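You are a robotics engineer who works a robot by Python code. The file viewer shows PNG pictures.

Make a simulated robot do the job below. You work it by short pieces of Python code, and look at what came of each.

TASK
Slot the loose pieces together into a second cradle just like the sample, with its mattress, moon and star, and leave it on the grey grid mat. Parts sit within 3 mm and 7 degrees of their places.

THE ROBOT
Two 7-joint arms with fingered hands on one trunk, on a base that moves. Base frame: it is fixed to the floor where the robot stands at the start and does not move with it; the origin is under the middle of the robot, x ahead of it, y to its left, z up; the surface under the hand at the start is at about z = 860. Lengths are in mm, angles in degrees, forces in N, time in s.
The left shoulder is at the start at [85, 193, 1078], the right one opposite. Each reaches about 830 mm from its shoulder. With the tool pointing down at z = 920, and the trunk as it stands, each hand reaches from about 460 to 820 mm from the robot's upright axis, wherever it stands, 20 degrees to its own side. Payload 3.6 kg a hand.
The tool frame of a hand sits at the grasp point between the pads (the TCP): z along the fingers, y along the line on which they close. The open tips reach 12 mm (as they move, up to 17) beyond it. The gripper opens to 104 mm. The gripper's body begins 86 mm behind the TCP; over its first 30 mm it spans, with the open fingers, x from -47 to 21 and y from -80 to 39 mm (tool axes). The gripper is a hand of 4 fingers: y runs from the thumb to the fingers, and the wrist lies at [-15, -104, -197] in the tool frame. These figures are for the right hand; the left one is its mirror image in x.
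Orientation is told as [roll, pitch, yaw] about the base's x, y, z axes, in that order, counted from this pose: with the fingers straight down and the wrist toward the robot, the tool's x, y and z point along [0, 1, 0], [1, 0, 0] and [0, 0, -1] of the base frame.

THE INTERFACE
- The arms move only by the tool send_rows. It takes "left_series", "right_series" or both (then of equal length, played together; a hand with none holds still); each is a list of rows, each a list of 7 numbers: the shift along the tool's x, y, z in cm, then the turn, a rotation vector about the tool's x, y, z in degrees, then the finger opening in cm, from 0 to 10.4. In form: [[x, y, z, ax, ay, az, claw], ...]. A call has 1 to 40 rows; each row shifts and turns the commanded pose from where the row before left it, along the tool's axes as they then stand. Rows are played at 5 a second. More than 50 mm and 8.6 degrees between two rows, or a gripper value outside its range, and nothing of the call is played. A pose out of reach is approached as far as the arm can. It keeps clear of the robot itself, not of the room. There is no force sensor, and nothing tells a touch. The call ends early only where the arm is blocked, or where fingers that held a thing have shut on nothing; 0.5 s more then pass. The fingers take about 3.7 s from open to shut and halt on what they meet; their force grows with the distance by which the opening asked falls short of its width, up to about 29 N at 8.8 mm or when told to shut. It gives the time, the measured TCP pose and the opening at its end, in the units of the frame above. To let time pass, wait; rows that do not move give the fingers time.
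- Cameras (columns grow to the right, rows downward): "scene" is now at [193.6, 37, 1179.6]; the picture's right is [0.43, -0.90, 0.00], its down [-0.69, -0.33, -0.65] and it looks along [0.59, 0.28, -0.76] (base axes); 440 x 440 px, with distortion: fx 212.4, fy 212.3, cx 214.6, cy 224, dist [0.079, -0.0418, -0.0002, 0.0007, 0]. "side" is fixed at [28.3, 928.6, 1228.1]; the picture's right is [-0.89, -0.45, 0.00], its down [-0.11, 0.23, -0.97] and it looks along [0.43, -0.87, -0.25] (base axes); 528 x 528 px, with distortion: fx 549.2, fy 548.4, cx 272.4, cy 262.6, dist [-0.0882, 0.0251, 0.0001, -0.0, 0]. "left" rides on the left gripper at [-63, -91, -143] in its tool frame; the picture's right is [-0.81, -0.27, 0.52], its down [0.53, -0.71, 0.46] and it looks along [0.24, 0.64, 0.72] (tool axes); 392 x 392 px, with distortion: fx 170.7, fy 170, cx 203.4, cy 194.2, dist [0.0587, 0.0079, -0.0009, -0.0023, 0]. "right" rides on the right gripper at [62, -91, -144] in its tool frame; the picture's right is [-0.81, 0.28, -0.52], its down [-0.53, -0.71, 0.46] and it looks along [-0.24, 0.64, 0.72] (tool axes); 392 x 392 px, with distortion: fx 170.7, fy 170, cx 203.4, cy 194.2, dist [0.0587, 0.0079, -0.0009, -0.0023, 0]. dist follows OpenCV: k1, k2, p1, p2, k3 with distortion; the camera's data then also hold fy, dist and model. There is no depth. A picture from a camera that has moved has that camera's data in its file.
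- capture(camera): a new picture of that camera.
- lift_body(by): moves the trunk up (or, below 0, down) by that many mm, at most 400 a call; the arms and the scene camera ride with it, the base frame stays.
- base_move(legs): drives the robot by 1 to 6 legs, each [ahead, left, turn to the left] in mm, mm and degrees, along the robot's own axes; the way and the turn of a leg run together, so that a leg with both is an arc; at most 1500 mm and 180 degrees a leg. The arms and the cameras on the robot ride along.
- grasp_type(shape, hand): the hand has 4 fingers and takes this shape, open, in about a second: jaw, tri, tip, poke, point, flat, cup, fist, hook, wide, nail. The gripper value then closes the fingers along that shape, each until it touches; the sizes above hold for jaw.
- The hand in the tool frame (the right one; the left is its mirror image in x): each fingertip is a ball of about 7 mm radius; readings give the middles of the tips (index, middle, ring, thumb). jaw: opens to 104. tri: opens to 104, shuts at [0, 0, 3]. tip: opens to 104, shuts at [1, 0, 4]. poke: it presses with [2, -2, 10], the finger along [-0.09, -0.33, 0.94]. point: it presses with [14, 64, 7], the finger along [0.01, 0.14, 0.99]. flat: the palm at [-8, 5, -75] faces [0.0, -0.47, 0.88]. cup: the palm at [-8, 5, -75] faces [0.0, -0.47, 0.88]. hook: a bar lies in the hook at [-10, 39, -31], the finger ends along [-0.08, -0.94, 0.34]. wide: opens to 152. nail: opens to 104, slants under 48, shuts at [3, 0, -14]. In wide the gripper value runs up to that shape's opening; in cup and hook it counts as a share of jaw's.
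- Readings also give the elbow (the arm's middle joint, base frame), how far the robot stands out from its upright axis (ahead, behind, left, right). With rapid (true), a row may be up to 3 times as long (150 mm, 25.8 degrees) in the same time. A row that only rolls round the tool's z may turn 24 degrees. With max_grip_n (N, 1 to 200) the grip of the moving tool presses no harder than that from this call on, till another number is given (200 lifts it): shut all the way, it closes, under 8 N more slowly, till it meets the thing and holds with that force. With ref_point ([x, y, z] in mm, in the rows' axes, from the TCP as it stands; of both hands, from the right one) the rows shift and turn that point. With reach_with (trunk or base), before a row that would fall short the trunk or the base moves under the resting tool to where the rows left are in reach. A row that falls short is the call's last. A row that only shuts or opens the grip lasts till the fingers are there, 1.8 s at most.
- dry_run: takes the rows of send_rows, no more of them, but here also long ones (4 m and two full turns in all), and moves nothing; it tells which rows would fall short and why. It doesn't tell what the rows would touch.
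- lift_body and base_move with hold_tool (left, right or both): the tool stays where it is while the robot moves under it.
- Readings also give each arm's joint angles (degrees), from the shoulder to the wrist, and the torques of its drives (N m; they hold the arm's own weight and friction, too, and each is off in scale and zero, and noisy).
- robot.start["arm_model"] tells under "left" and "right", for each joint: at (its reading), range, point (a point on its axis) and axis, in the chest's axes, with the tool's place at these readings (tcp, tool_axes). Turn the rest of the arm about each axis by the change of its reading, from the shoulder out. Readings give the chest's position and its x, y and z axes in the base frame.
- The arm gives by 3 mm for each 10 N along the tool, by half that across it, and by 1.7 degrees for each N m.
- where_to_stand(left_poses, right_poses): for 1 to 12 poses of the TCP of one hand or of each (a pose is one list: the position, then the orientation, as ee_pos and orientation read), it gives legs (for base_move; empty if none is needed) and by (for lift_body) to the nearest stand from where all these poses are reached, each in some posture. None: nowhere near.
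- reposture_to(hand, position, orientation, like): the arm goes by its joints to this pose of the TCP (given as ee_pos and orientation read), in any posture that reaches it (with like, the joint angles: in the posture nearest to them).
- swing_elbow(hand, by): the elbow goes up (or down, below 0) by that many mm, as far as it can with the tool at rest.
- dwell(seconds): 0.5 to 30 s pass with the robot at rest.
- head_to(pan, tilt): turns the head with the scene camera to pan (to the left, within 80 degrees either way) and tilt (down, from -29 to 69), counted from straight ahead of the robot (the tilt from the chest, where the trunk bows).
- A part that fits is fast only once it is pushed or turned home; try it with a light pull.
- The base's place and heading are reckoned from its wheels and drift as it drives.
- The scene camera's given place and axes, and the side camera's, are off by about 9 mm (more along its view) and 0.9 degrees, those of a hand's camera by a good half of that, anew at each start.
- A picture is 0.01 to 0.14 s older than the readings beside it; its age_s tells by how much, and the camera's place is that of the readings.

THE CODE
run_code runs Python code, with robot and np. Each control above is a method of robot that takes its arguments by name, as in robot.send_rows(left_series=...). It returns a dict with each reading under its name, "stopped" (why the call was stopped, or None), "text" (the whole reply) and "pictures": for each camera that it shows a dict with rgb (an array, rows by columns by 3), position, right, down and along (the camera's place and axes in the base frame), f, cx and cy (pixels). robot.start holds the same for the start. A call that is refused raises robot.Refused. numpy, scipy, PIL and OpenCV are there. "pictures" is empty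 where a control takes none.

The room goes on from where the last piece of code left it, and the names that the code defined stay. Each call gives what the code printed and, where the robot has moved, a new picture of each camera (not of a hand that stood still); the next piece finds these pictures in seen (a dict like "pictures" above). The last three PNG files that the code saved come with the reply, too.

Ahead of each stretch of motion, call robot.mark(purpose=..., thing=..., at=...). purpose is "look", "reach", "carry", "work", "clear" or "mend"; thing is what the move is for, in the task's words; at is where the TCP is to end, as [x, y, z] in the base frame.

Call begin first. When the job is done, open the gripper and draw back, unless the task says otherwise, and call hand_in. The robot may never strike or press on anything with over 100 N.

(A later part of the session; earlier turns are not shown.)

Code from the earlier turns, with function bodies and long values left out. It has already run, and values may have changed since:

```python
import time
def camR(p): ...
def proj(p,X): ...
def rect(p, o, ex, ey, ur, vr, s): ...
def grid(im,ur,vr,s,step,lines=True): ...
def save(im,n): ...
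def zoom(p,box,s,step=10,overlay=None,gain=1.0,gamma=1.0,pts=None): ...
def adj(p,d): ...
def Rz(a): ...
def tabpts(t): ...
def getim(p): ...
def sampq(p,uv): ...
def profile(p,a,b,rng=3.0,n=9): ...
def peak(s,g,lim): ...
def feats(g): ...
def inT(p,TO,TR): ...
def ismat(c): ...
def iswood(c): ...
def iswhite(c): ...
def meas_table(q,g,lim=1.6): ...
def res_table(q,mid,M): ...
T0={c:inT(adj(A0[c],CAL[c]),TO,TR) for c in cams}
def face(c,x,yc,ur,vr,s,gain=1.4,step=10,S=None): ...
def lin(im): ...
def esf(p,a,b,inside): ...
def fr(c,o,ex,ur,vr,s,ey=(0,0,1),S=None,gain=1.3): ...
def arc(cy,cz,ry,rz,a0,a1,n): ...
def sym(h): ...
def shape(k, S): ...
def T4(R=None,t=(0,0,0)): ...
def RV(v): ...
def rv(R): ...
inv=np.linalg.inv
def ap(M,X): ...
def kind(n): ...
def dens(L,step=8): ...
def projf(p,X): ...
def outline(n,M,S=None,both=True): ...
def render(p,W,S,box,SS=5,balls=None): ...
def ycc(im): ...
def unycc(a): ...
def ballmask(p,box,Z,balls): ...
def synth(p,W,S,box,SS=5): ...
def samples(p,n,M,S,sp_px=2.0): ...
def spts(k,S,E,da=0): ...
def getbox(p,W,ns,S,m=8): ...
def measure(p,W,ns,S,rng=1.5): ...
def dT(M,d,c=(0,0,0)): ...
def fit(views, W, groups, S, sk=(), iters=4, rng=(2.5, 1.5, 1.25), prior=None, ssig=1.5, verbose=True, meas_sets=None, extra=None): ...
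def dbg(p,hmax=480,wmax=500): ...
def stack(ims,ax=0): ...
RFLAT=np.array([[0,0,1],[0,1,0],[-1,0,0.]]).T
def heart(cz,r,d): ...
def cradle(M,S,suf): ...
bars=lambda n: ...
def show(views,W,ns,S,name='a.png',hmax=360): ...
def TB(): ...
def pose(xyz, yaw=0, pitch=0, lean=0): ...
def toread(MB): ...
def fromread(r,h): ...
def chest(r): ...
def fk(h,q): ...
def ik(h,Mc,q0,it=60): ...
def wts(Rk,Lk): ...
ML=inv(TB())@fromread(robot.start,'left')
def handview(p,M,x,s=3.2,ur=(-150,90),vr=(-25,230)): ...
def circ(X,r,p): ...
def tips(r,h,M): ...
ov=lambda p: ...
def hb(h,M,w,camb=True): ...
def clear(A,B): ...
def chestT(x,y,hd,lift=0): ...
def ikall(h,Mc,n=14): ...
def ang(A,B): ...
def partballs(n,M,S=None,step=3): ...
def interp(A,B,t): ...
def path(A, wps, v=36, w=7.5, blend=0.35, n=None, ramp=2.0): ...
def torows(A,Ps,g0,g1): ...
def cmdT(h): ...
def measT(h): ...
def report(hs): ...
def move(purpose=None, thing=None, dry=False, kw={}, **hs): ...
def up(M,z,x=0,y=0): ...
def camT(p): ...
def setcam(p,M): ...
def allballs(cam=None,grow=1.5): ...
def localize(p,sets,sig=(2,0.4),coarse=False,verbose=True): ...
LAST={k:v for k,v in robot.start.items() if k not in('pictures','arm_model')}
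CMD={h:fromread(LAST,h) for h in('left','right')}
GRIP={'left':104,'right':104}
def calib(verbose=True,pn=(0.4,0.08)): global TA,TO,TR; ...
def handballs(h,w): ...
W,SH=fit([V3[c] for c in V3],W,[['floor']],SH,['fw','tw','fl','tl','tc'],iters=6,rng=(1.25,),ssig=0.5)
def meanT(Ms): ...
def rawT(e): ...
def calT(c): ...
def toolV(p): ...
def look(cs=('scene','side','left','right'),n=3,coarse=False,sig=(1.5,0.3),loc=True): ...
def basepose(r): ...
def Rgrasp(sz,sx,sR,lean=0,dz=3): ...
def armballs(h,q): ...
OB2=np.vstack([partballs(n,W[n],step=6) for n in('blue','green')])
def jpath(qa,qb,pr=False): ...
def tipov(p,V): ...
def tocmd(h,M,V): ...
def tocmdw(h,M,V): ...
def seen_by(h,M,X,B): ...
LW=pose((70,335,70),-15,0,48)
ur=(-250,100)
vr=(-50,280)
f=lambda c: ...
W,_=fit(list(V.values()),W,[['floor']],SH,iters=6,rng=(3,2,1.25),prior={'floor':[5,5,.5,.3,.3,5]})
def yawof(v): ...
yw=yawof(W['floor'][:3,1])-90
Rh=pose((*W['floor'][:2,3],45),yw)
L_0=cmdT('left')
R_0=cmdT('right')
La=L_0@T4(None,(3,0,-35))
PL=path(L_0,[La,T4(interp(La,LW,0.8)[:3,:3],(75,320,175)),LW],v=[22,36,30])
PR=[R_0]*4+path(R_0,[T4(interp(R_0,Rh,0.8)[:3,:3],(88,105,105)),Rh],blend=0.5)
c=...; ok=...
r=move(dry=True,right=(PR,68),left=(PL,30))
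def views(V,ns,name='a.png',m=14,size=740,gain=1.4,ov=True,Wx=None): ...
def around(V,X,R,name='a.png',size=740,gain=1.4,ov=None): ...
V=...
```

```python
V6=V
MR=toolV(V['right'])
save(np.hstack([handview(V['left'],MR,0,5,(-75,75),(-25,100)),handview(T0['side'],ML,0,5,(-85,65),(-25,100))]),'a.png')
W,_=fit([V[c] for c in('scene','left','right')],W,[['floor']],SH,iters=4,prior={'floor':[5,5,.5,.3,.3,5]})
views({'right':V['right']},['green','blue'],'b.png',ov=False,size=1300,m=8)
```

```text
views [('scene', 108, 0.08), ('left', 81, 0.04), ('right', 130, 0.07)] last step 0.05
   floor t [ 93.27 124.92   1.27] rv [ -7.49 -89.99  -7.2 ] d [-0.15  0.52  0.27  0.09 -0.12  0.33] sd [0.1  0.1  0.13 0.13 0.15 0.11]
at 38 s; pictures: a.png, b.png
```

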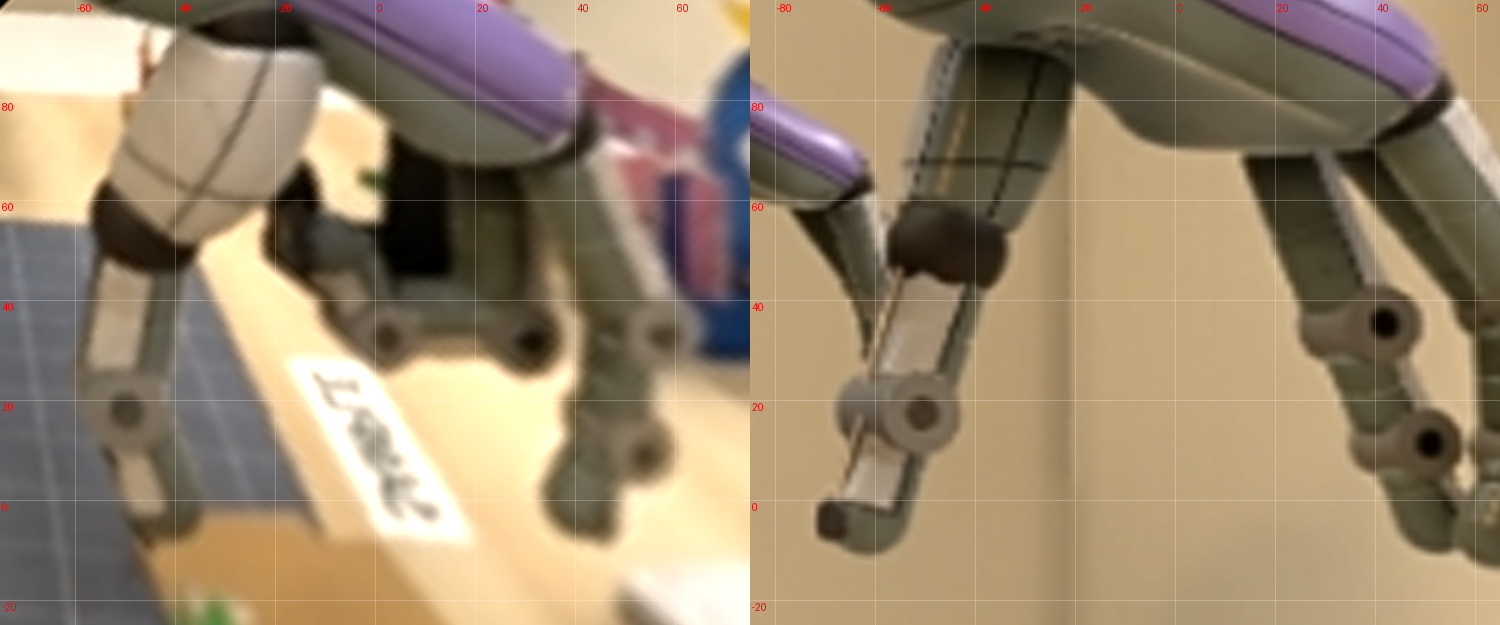

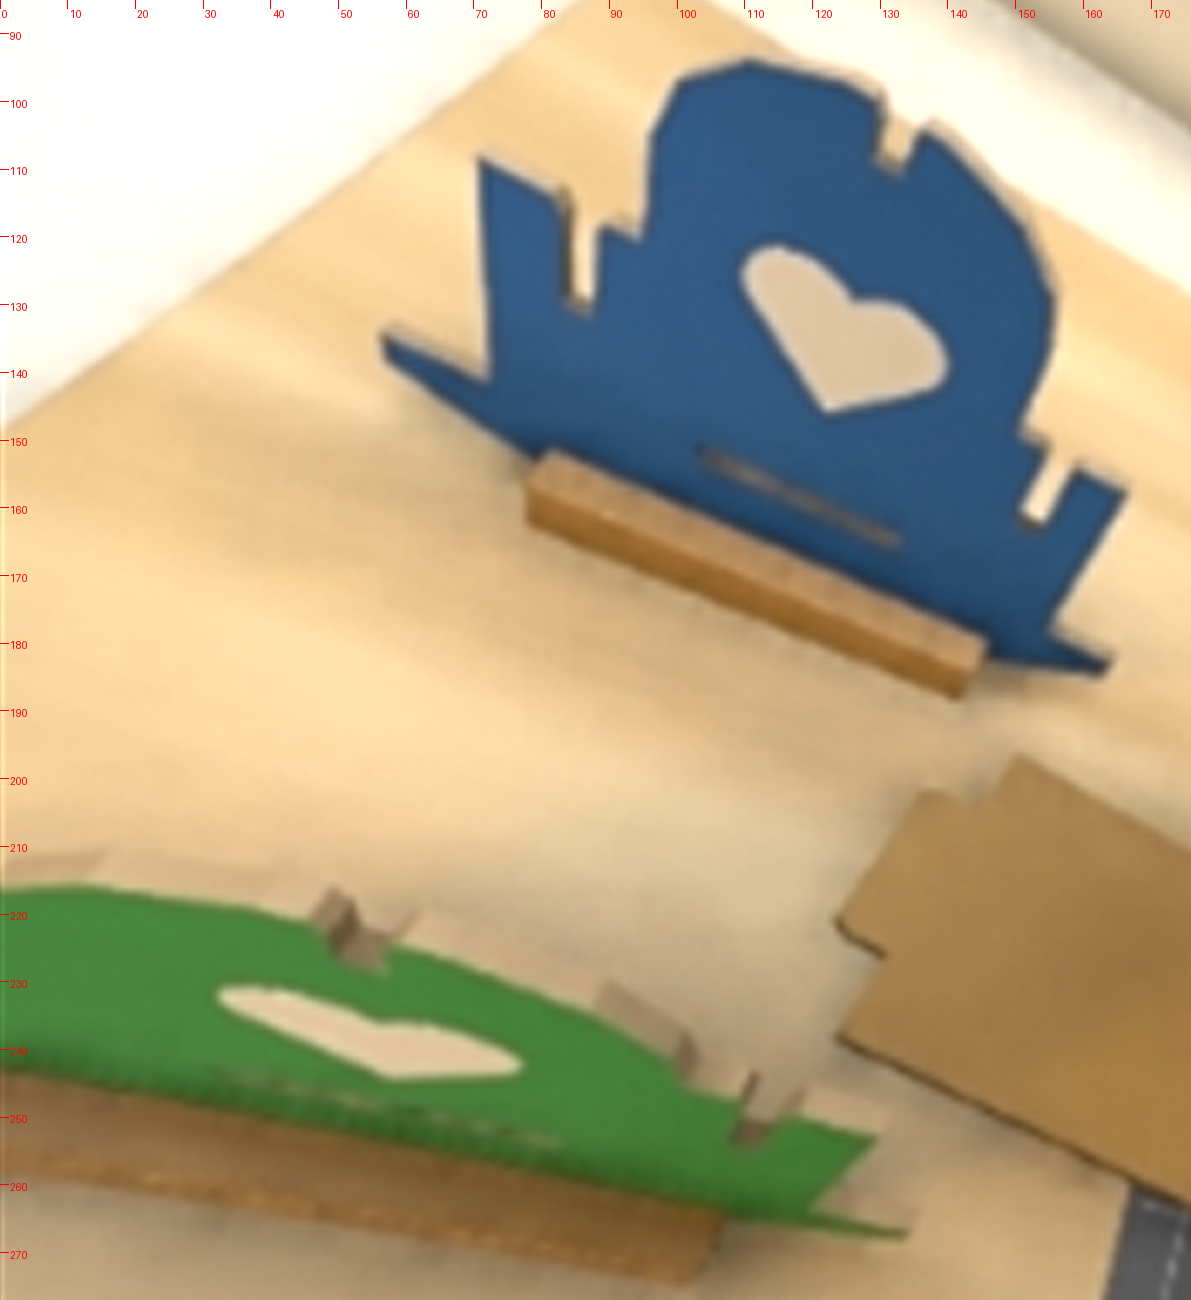

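```python
yw=yawof(W['floor'][:3,1])-90
Rg=pose((*W['floor'][:2,3],5.0),yw)@T4(None,(0.5,0.7,0))
Rc=tocmd('right',Rg,V)
PR=path(cmdT('right'),[up(Rc,8),Rc],v=[14,4])
move('mend','floor plate of the cradle',kw=dict(max_grip_n=5),right=(PR,61));print(LAST['right_fingertips'])
V=look(('scene','left','right'),n=2)
a=handview(V['left'],toolV(V['right']),0,5,(-75,75),(-25,70))
move('mend','floor plate of the cradle',right=([up(Rc,-1.2),up(Rc,-1.2)],[0,0]));print(LAST['right_fingertips'])
V=look(('scene','left','right'),n=2)
save(np.hstack([a,handview(V['left'],toolV(V['right']),0,5,(-75,75),(-25,70))]),'a.png')
W,_=fit(list(V.values()),W,[['floor']],SH,iters=5)
print(ap(inv(W['floor']),tips(LAST,'right',toolV(V['right']))))
around(V,W['floor'][:3,3],80,'b.png')
```

```text
rows 7 t 39.9 stopped None
right at [ 93.47 124.94   5.61] meas-cmd [ 0.41 -1.15  1.62] [ 0.18 -0.   -0.15] grip 60.9 q [124.  -6. -91.  84.  53. -88.  90.]
[[-0.2, 37.2, -3.6], [-9.1, -4.0, -46.1], [-25.4, -7.2, -54.9], [0.2, -39.1, -4.9]]
 loc scene 187 818 d [ 0.15 -0.05  0.12  0.01  0.01 -0.01] sd [0.18 0.2  0.09 0.03 0.02 0.01] med 0.22
 loc left 95 1109 d [-0.58 -0.3   0.38  0.01  0.07  0.12] sd [0.09 0.08 0.07 0.01 0.01 0.01] med 0.20
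   tool by sight [ 69.62 334.26  71.37] - cmd [-0.2  -0.67  1.74] [0.18 0.21 0.28]
 loc right 45 1187 d [-0.37  0.55  0.35  0.13  0.14 -0.02] sd [0.04 0.03 0.02 0.01 0.01 0.01] med 0.25
   tool by sight [ 93.64 124.65   5.28] - cmd [ 0.58 -1.44  1.3 ] [ 0.07 -0.17 -0.14]
rows 2 t 40.8 stopped None
right at [ 93.4  124.54   6.11] meas-cmd [ 0.34 -1.55  3.32] [ 0.18 -0.   -0.15] grip 42.3 q [124.  -6. -91.  84.  53. -88.  90.]
[[0.3, 27.1, -13.5], [-9.1, -4.0, -46.1], [-25.4, -7.2, -54.9], [1.1, -27.9, -14.7]]
 loc scene 188 822 d [ 0.24 -0.07  0.08  0.    0.01 -0.01] sd [0.18 0.2  0.09 0.03 0.02 0.01] med 0.23
 loc left 95 1099 d [-0.59 -0.33  0.38  0.02  0.07  0.12] sd [0.09 0.09 0.07 0.01 0.01 0.01] med 0.20
   tool by sight [ 69.64 334.26  71.4 ] - cmd [-0.18 -0.67  1.77] [0.18 0.2  0.28]
 loc right 42 1150 d [-0.82  1.43  0.9   0.31  0.05  0.17] sd [0.05 0.03 0.02 0.01 0.02 0.01] med 0.29
   tool by sight [ 93.6  124.62   4.74] - cmd [ 0.55 -1.47  1.95] [ 0.28 -0.35 -0.14]
  views [('scene', 83, 0.09), ('left', 57, 0.06), ('right', 106, 0.07)] last step 0.06
   floor t [ 93.52 125.11   1.05] rv [ -7.2  -90.    -7.59] d [ 0.25  0.19 -0.22  0.42 -0.05 -0.06] sd [0.16 0.09 0.2  0.19 0.23 0.17]
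[[ 17.15  -0.16 -27.29]
 [ 49.82  -9.37   3.78]
 [ 58.69 -25.64   7.01]
 [ 18.42   0.76  27.7 ]]
at 42 s; pictures: scene, right, side, a.png, b.png
```

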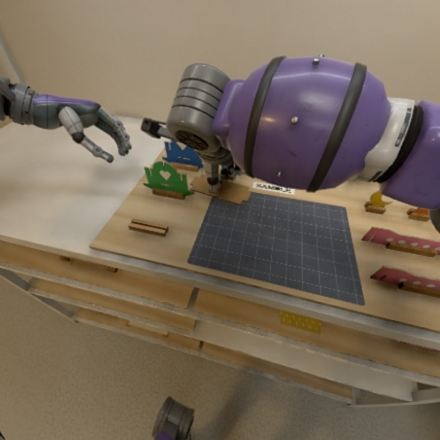

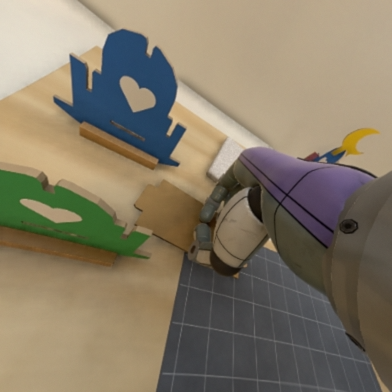

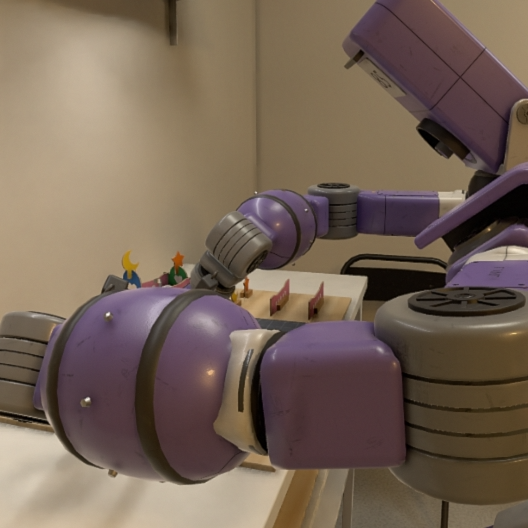

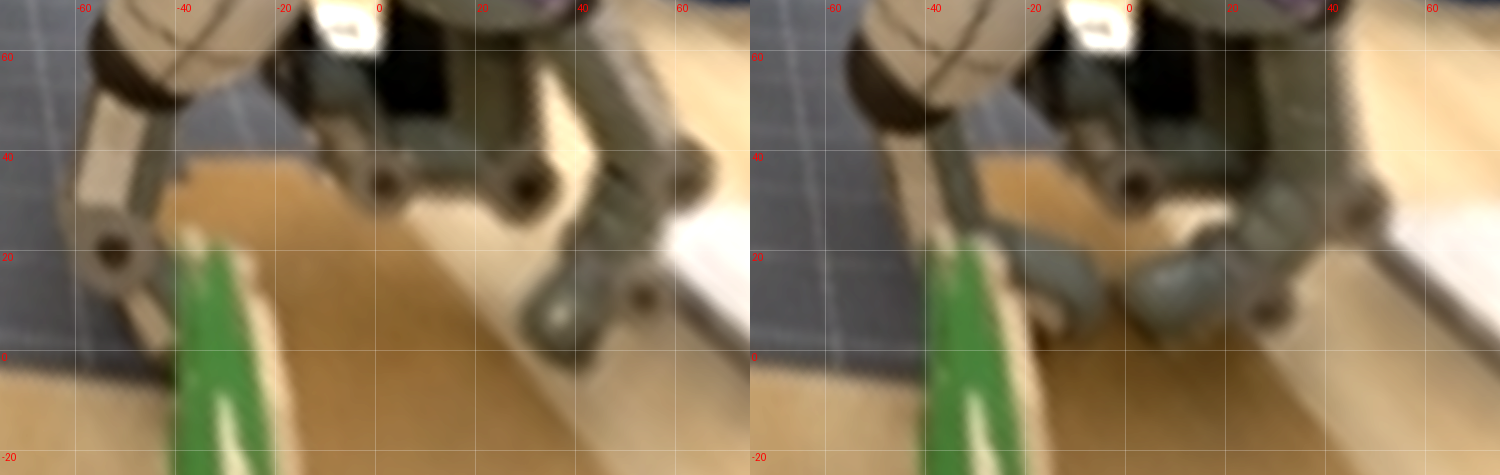

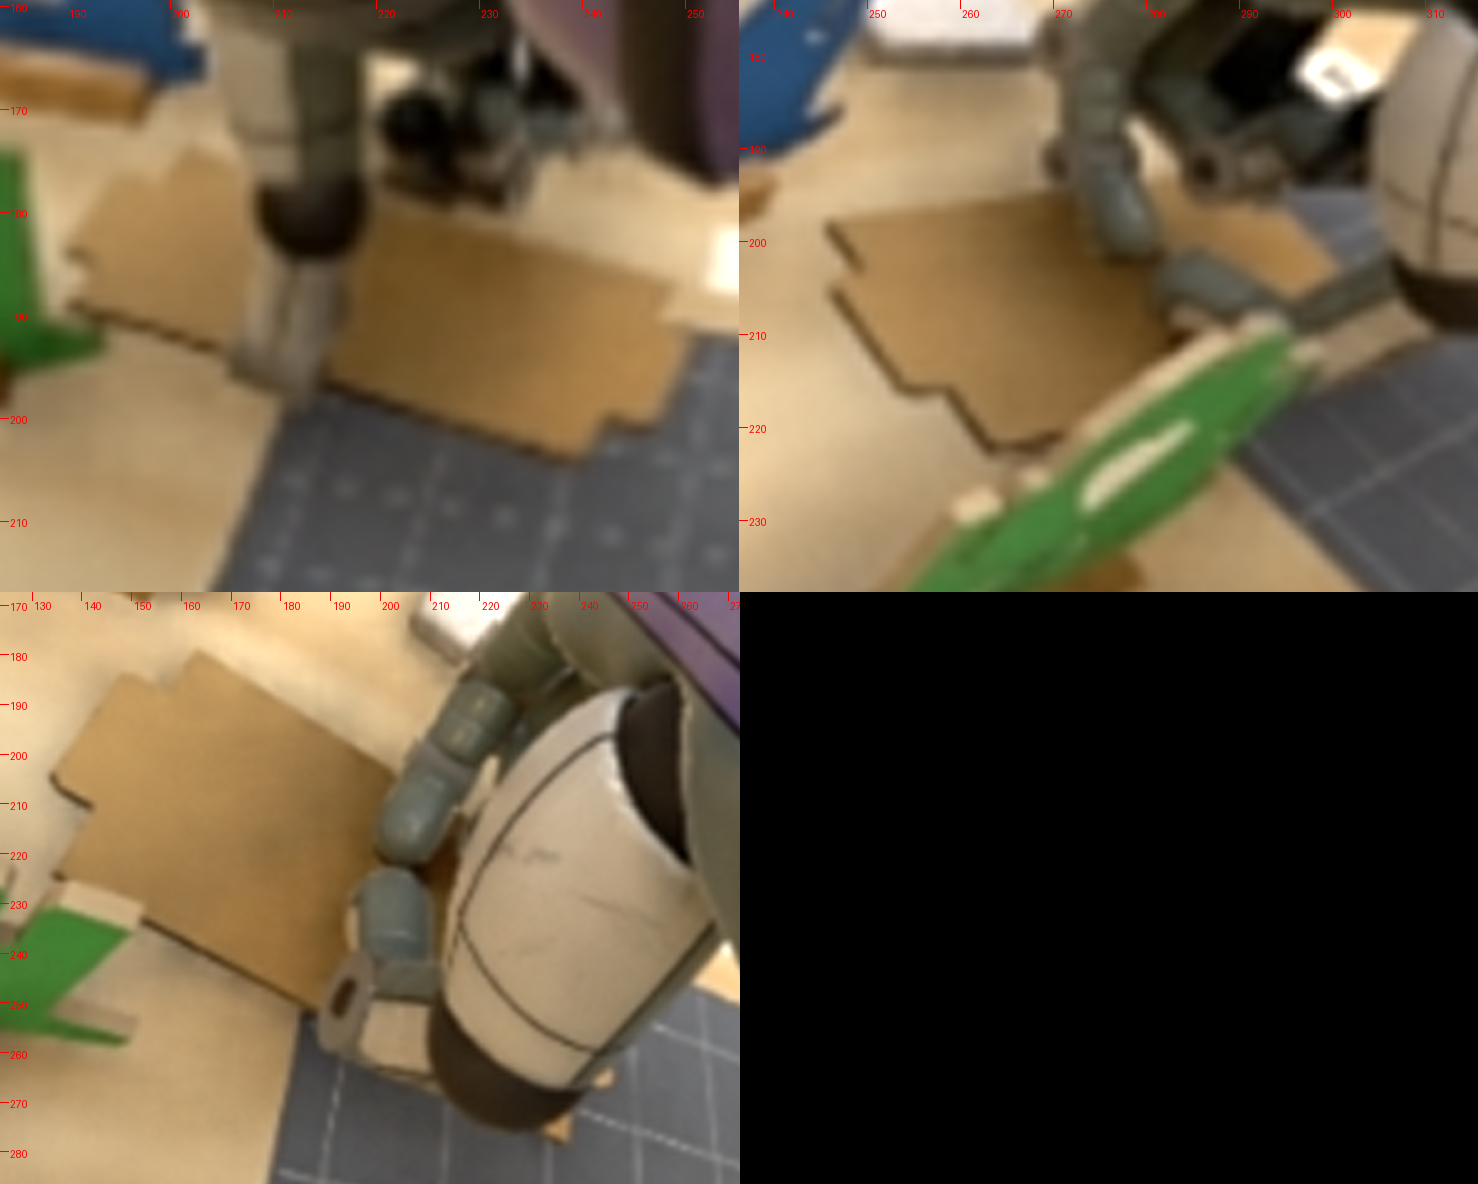

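```python
R_0=cmdT('right')
move('mend','floor plate of the cradle',right=([R_0,R_0],[52,52]));print(LAST['right_fingertips'])
V=look(('scene','left','right'),n=3)
print(ap(inv(W['floor']),tips(LAST,'right',toolV(V['right']))))
save(handview(V['left'],toolV(V['right']),0,8,(-75,75),(-25,60)),'a.png')
around(V,W['floor'][:3,3]+[0,0,10],55,'b.png',ov=lambda p:tipov(p,V),gain=1.7)
```

```text
rows 2 t 43.4 stopped None
right at [ 93.49 124.52   6.21] meas-cmd [ 0.44 -1.56  3.42] [ 0.18 -0.   -0.15] grip 52.2 q [124.  -6. -91.  84.  53. -88.  90.]
[[0.2, 32.8, -10.6], [-9.1, -4.0, -46.1], [-25.4, -7.2, -54.9], [-0.3, -33.9, -11.7]]
 loc scene 188 822 d [ 0.25 -0.12  0.13  0.    0.01 -0.01] sd [0.18 0.2  0.09 0.03 0.02 0.01] med 0.23
 loc left 95 1102 d [-0.55 -0.25  0.31  0.01  0.07  0.12] sd [0.09 0.08 0.07 0.01 0.01 0.01] med 0.20
   tool by sight [ 69.64 334.27  71.39] - cmd [-0.18 -0.66  1.76] [0.18 0.2  0.27]
 loc right 42 1139 d [-0.87  1.54  0.87  0.32  0.06  0.19] sd [0.05 0.03 0.02 0.01 0.02 0.01] med 0.30
   tool by sight [ 93.62 124.62   4.8 ] - cmd [ 0.56 -1.46  2.01] [ 0.29 -0.37 -0.15]
[[ 14.31  -0.28 -33.  ]
 [ 49.88  -9.37   3.78]
 [ 58.74 -25.64   7.01]
 [ 15.48  -0.62  33.7 ]]
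at 43 s; pictures: scene, right, side, a.png, b.png
```

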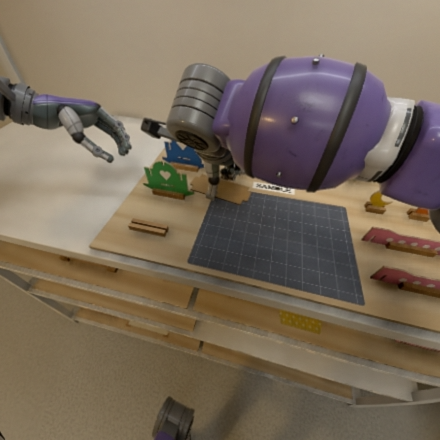

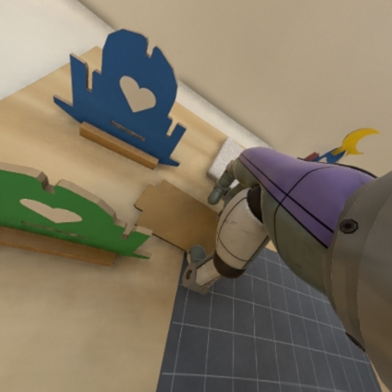

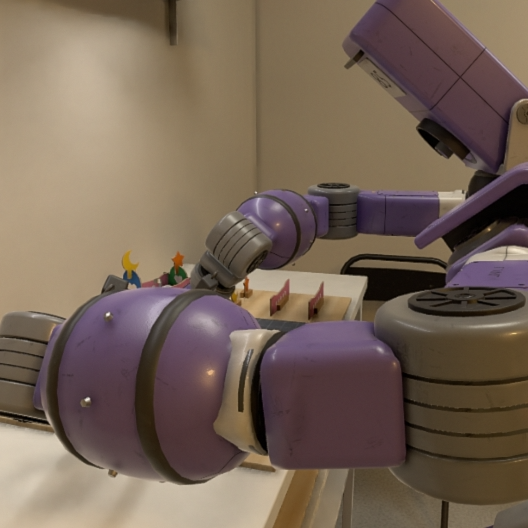

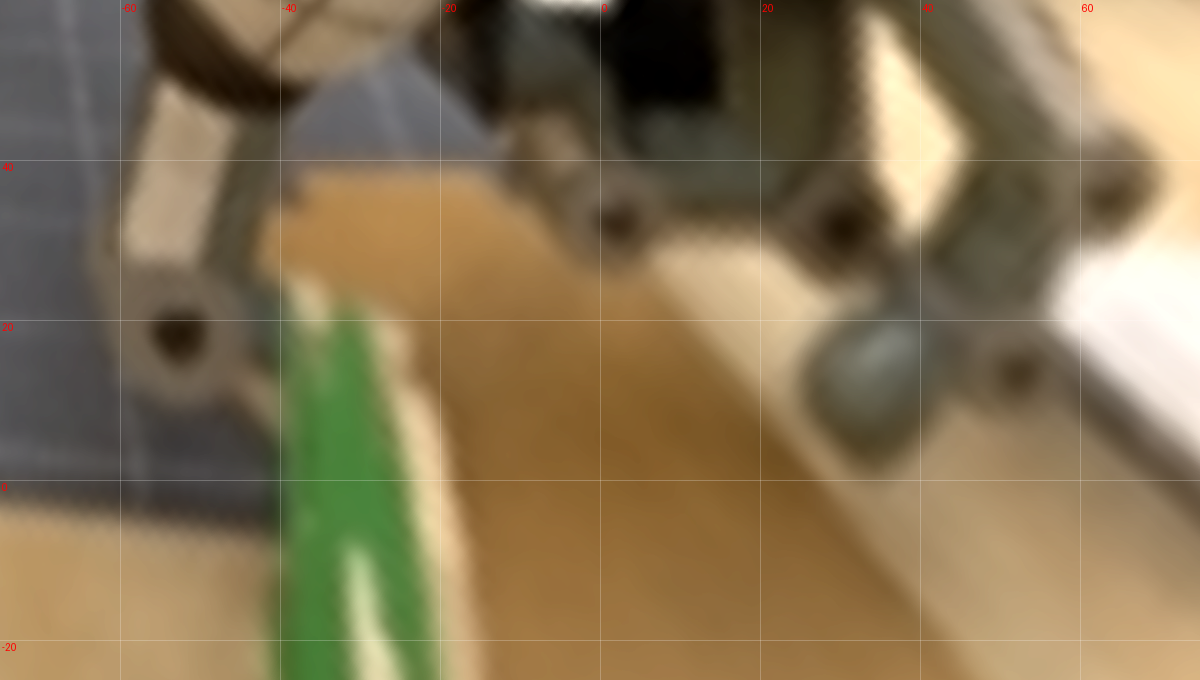

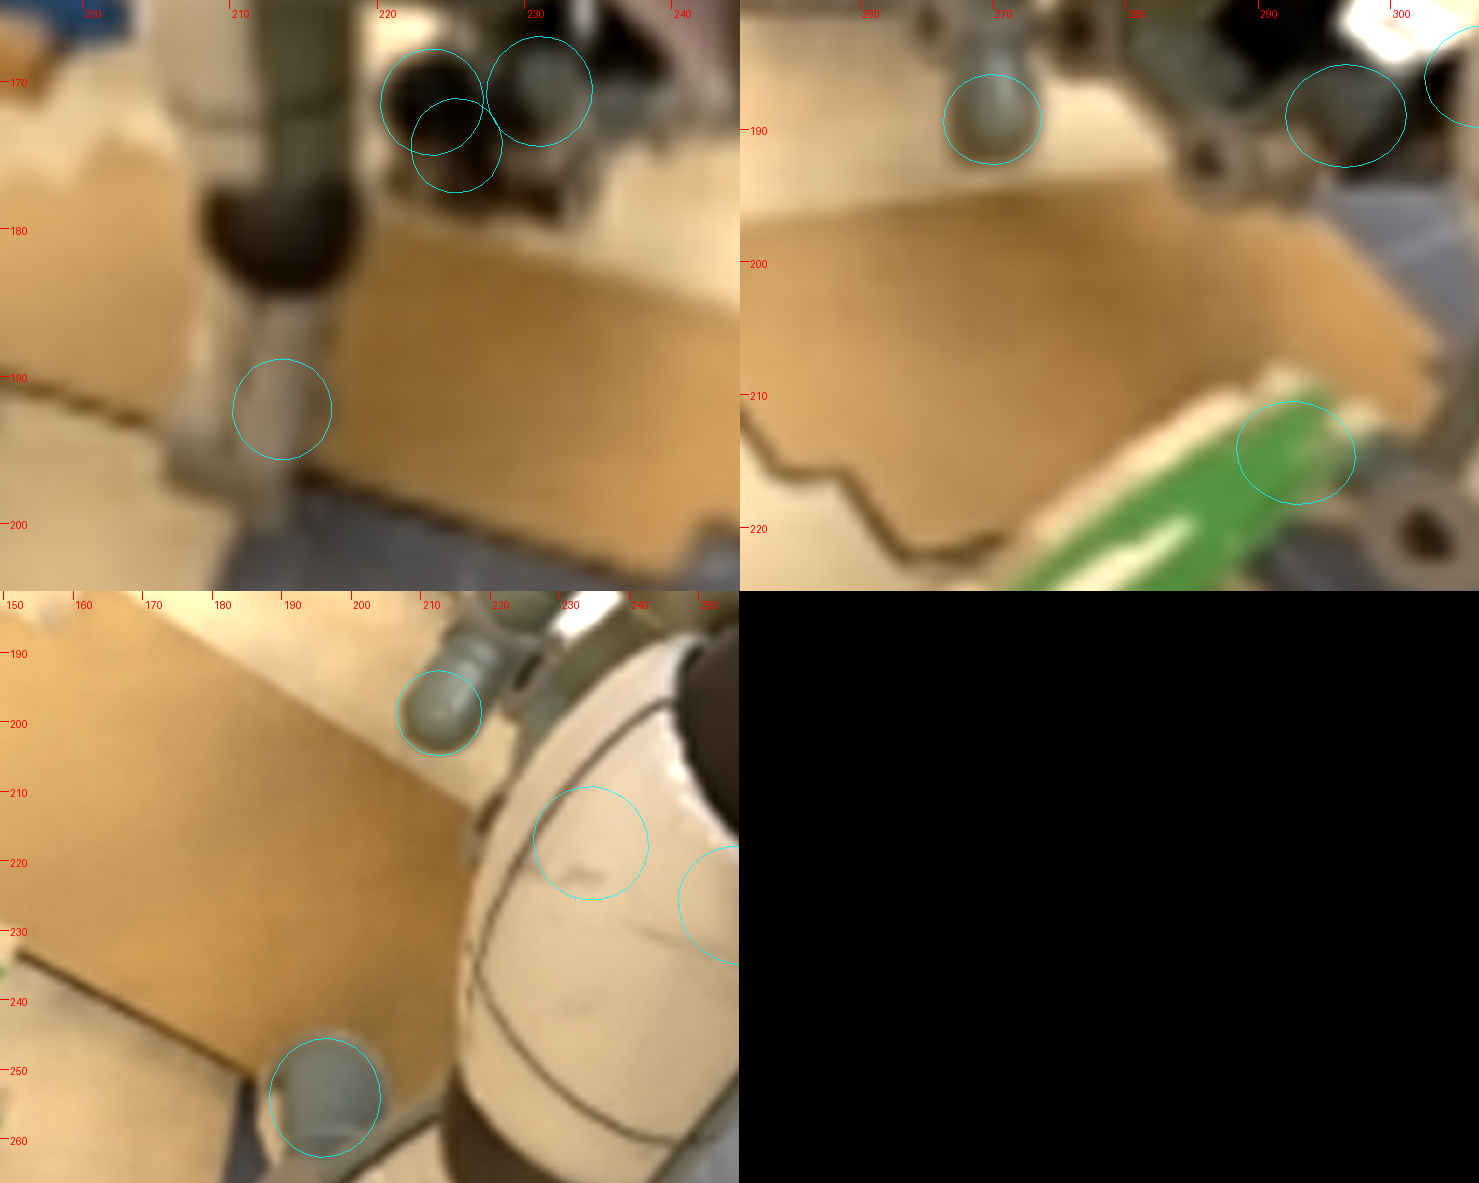

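```python
V7=V;R_0=cmdT('right')
move('mend','floor plate of the cradle',right=([up(R_0,-4,0.2),up(R_0,-7,0.3),up(R_0,-8,0.3)],52));print(LAST['right_fingertips'])
move('mend','floor plate of the cradle',kw=dict(max_grip_n=5),right=([up(R_0,-10,0.3),up(R_0,-10,0.3)],[0,0]));print(LAST['right_fingertips'])
V=look(('scene','left','right'),n=3)
W,_=fit(list(V.values()),W,[['floor']],SH,iters=5)
print(ap(inv(W['floor']),tips(LAST,'right',toolV(V['right']))))
save(handview(V['left'],toolV(V['right']),0,8,(-75,75),(-25,60)),'a.png')
around(V,W['floor'][:3,3]+[0,0,10],55,'b.png',ov=lambda p:tipov(p,V),gain=1.7)
```

```text
rows 3 t 44.5 stopped None
right at [ 94.42 125.67  -0.19] meas-cmd [ 1.07 -0.42  5.02] [ 0.28 -0.02 -0.15] grip 51.1 q [124.  -6. -93.  84.  54. -87.  90.]
[[0.2, 32.8, -10.6], [-9.1, -4.0, -46.1], [-25.4, -7.2, -54.9], [0.4, -33.4, -13.5]]
rows 2 t 45.4 stopped None
right at [ 93.94 125.25  -4.59] meas-cmd [ 0.58 -0.83  2.62] [ 0.17 -0.1  -0.15] grip 46.1 q [123.  -6. -93.  84.  53. -87.  91.]
[[1.1, 32.4, -13.0], [-9.1, -4.0, -46.1], [-25.4, -7.2, -54.9], [1.0, -24.3, -14.6]]
 loc scene 176 740 d [ 0.24 -0.02  0.14  0.01 -0.   -0.02] sd [0.2  0.22 0.09 0.03 0.03 0.01] med 0.23
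 loc left 88 1123 d [-0.09 -0.17  0.35  0.04 -0.08  0.14] sd [0.09 0.08 0.07 0.01 0.01 0.01] med 0.19
   tool by sight [ 69.54 334.15  71.45] - cmd [-0.28 -0.78  1.82] [0.18 0.17 0.27]
 loc right 35 1301 d [-0.69  0.45  0.57  0.18  0.1   0.07] sd [0.03 0.02 0.02 0.01 0.01 0.01] med 0.27
   tool by sight [ 94.38 125.39  -5.24] - cmd [ 1.02 -0.7   1.98] [ 0.15 -0.32 -0.16]
  views [('scene', 69, 0.08), ('left', 53, 0.05), ('right', 105, 0.15)] last step 0.26
   floor t [ 92.7  125.34   0.98] rv [ -6.64 -89.64  -6.96] d [-0.82  0.24 -0.08 -0.01  0.39  0.75] sd [0.2  0.09 0.22 0.21 0.24 0.19]
[[  6.95   0.94 -34.02]
 [ 39.91  -8.53   2.71]
 [ 48.77 -24.74   6.21]
 [  8.25   1.73  22.69]]
at 45 s; pictures: scene, right, side, a.png, b.png
```

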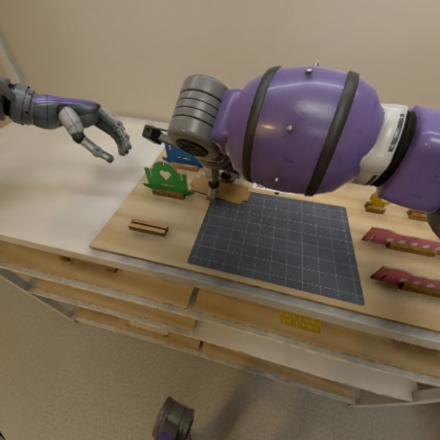

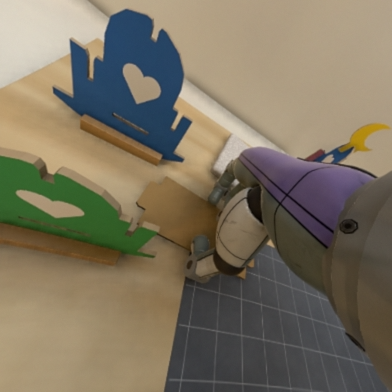

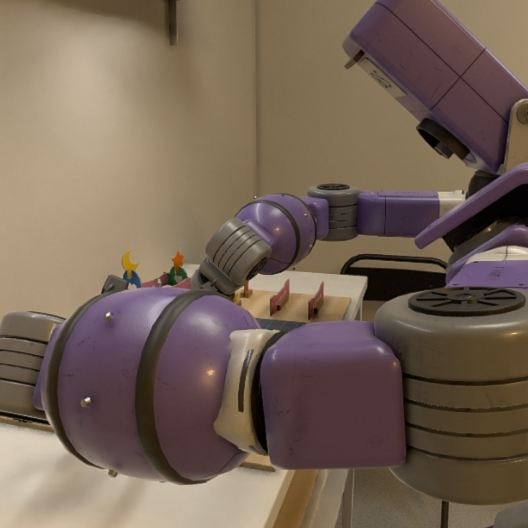

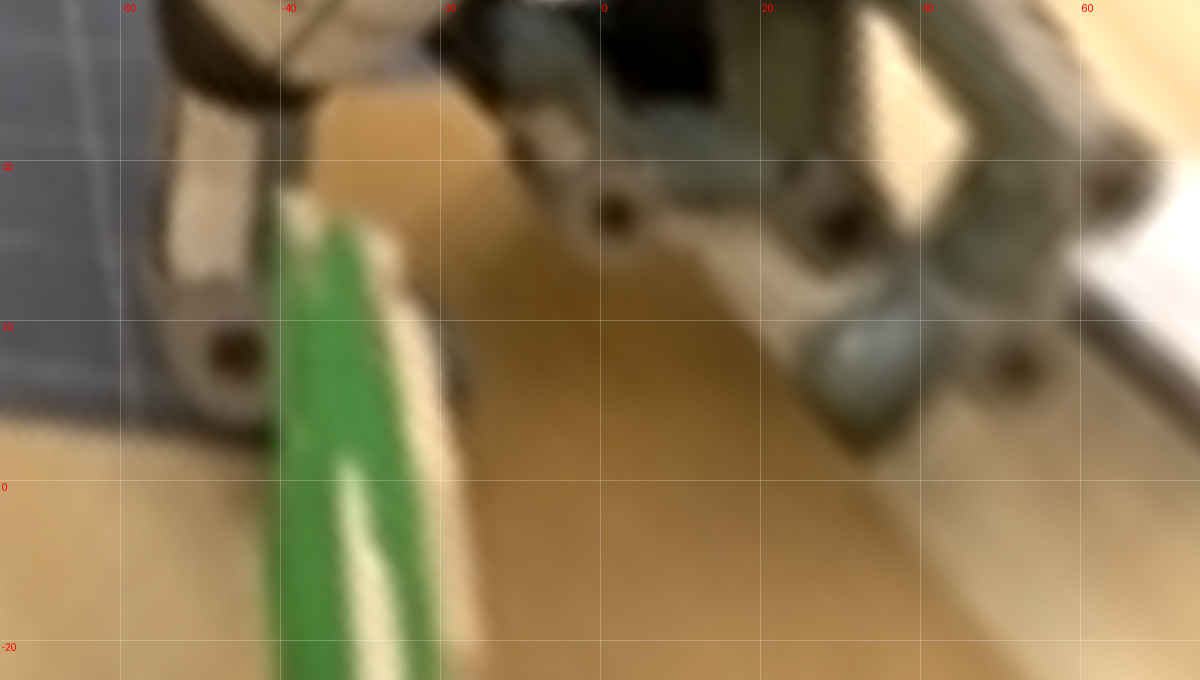

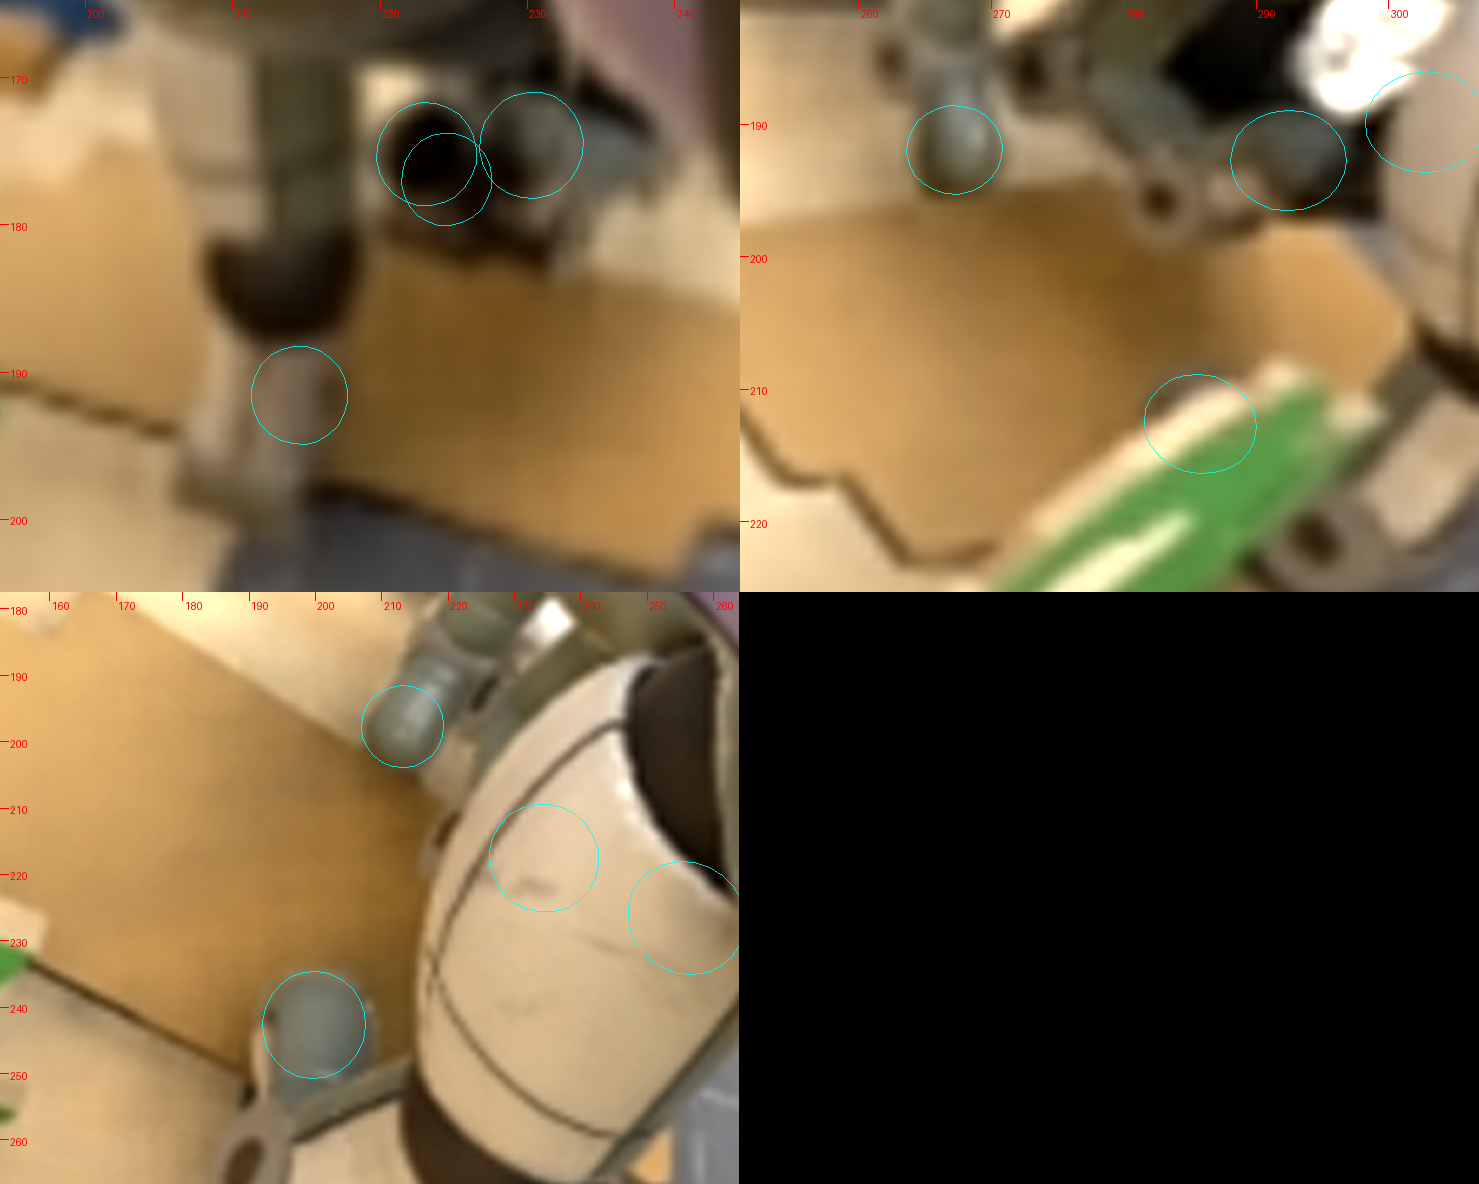

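```python
V8=V;R_0=cmdT('right')
try: move('mend','floor plate of the cradle',right=([up(R_0,5),up(R_0,11)],0))
except RuntimeError: CMD['right']=fromread(LAST,'right')
print(LAST['right_fingertips'])
V=look(('scene','left','right'),n=3)
Wt=dict(W);Wt['floor']=up(W['floor'],3)
Wt,_=fit(list(V.values()),Wt,[['floor']],SH,iters=7,rng=(4,4,3,2,1.25))
print(ap(inv(Wt['floor']),tips(LAST,'right',toolV(V['right']))))
save(handview(V['left'],toolV(V['right']),0,8,(-75,75),(-25,60)),'a.png')
around(V,W['floor'][:3,3]+[0,0,10],75,'b.png',gain=1.7)
```

```text
rows 2 t 46.3 stopped None
right at [ 94.34 126.3    5.21] meas-cmd [0.98 0.21 1.42] [ 0.17 -0.1  -0.15] grip 34.8 q [124.  -6. -92.  84.  54. -88.  90.]
[[2.4, 23.8, -13.8], [-9.1, -4.0, -46.1], [-25.0, -7.9, -55.8], [2.2, -25.5, -15.9]]
 loc scene 189 833 d [ 0.24 -0.02  0.16  0.    0.01 -0.01] sd [0.18 0.2  0.09 0.03 0.02 0.01] med 0.23
 loc left 96 1099 d [-0.05 -0.19  0.28  0.04 -0.07  0.13] sd [0.09 0.09 0.07 0.01 0.01 0.01] med 0.19
   tool by sight [ 69.6  334.22  71.41] - cmd [-0.22 -0.71  1.79] [0.18 0.18 0.27]
 loc right 45 1171 d [-0.14  0.67  0.16  0.08  0.09 -0.04] sd [0.04 0.03 0.02 0.01 0.02 0.01] med 0.27
   tool by sight [ 94.17 125.92   4.96] - cmd [ 0.81 -0.17  1.18] [ 0.08 -0.2  -0.12]
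  views [('scene', 77, 0.11), ('left', 48, 0.1), ('right', 103, 0.14)] last step 0.33
   floor t [ 91.22 125.65   1.75] rv [ -7.11 -87.48  -6.58] d [-1.48  0.31 -2.23 -0.38  2.19 -0.1 ] sd [0.13 0.11 0.18 0.18 0.25 0.14]
[[ 18.09   2.69 -26.  ]
 [ 49.17  -8.64   3.22]
 [ 58.6  -24.55   7.72]
 [ 18.21   3.13  23.35]]
at 47 s; pictures: scene, right, side, a.png, b.png
```

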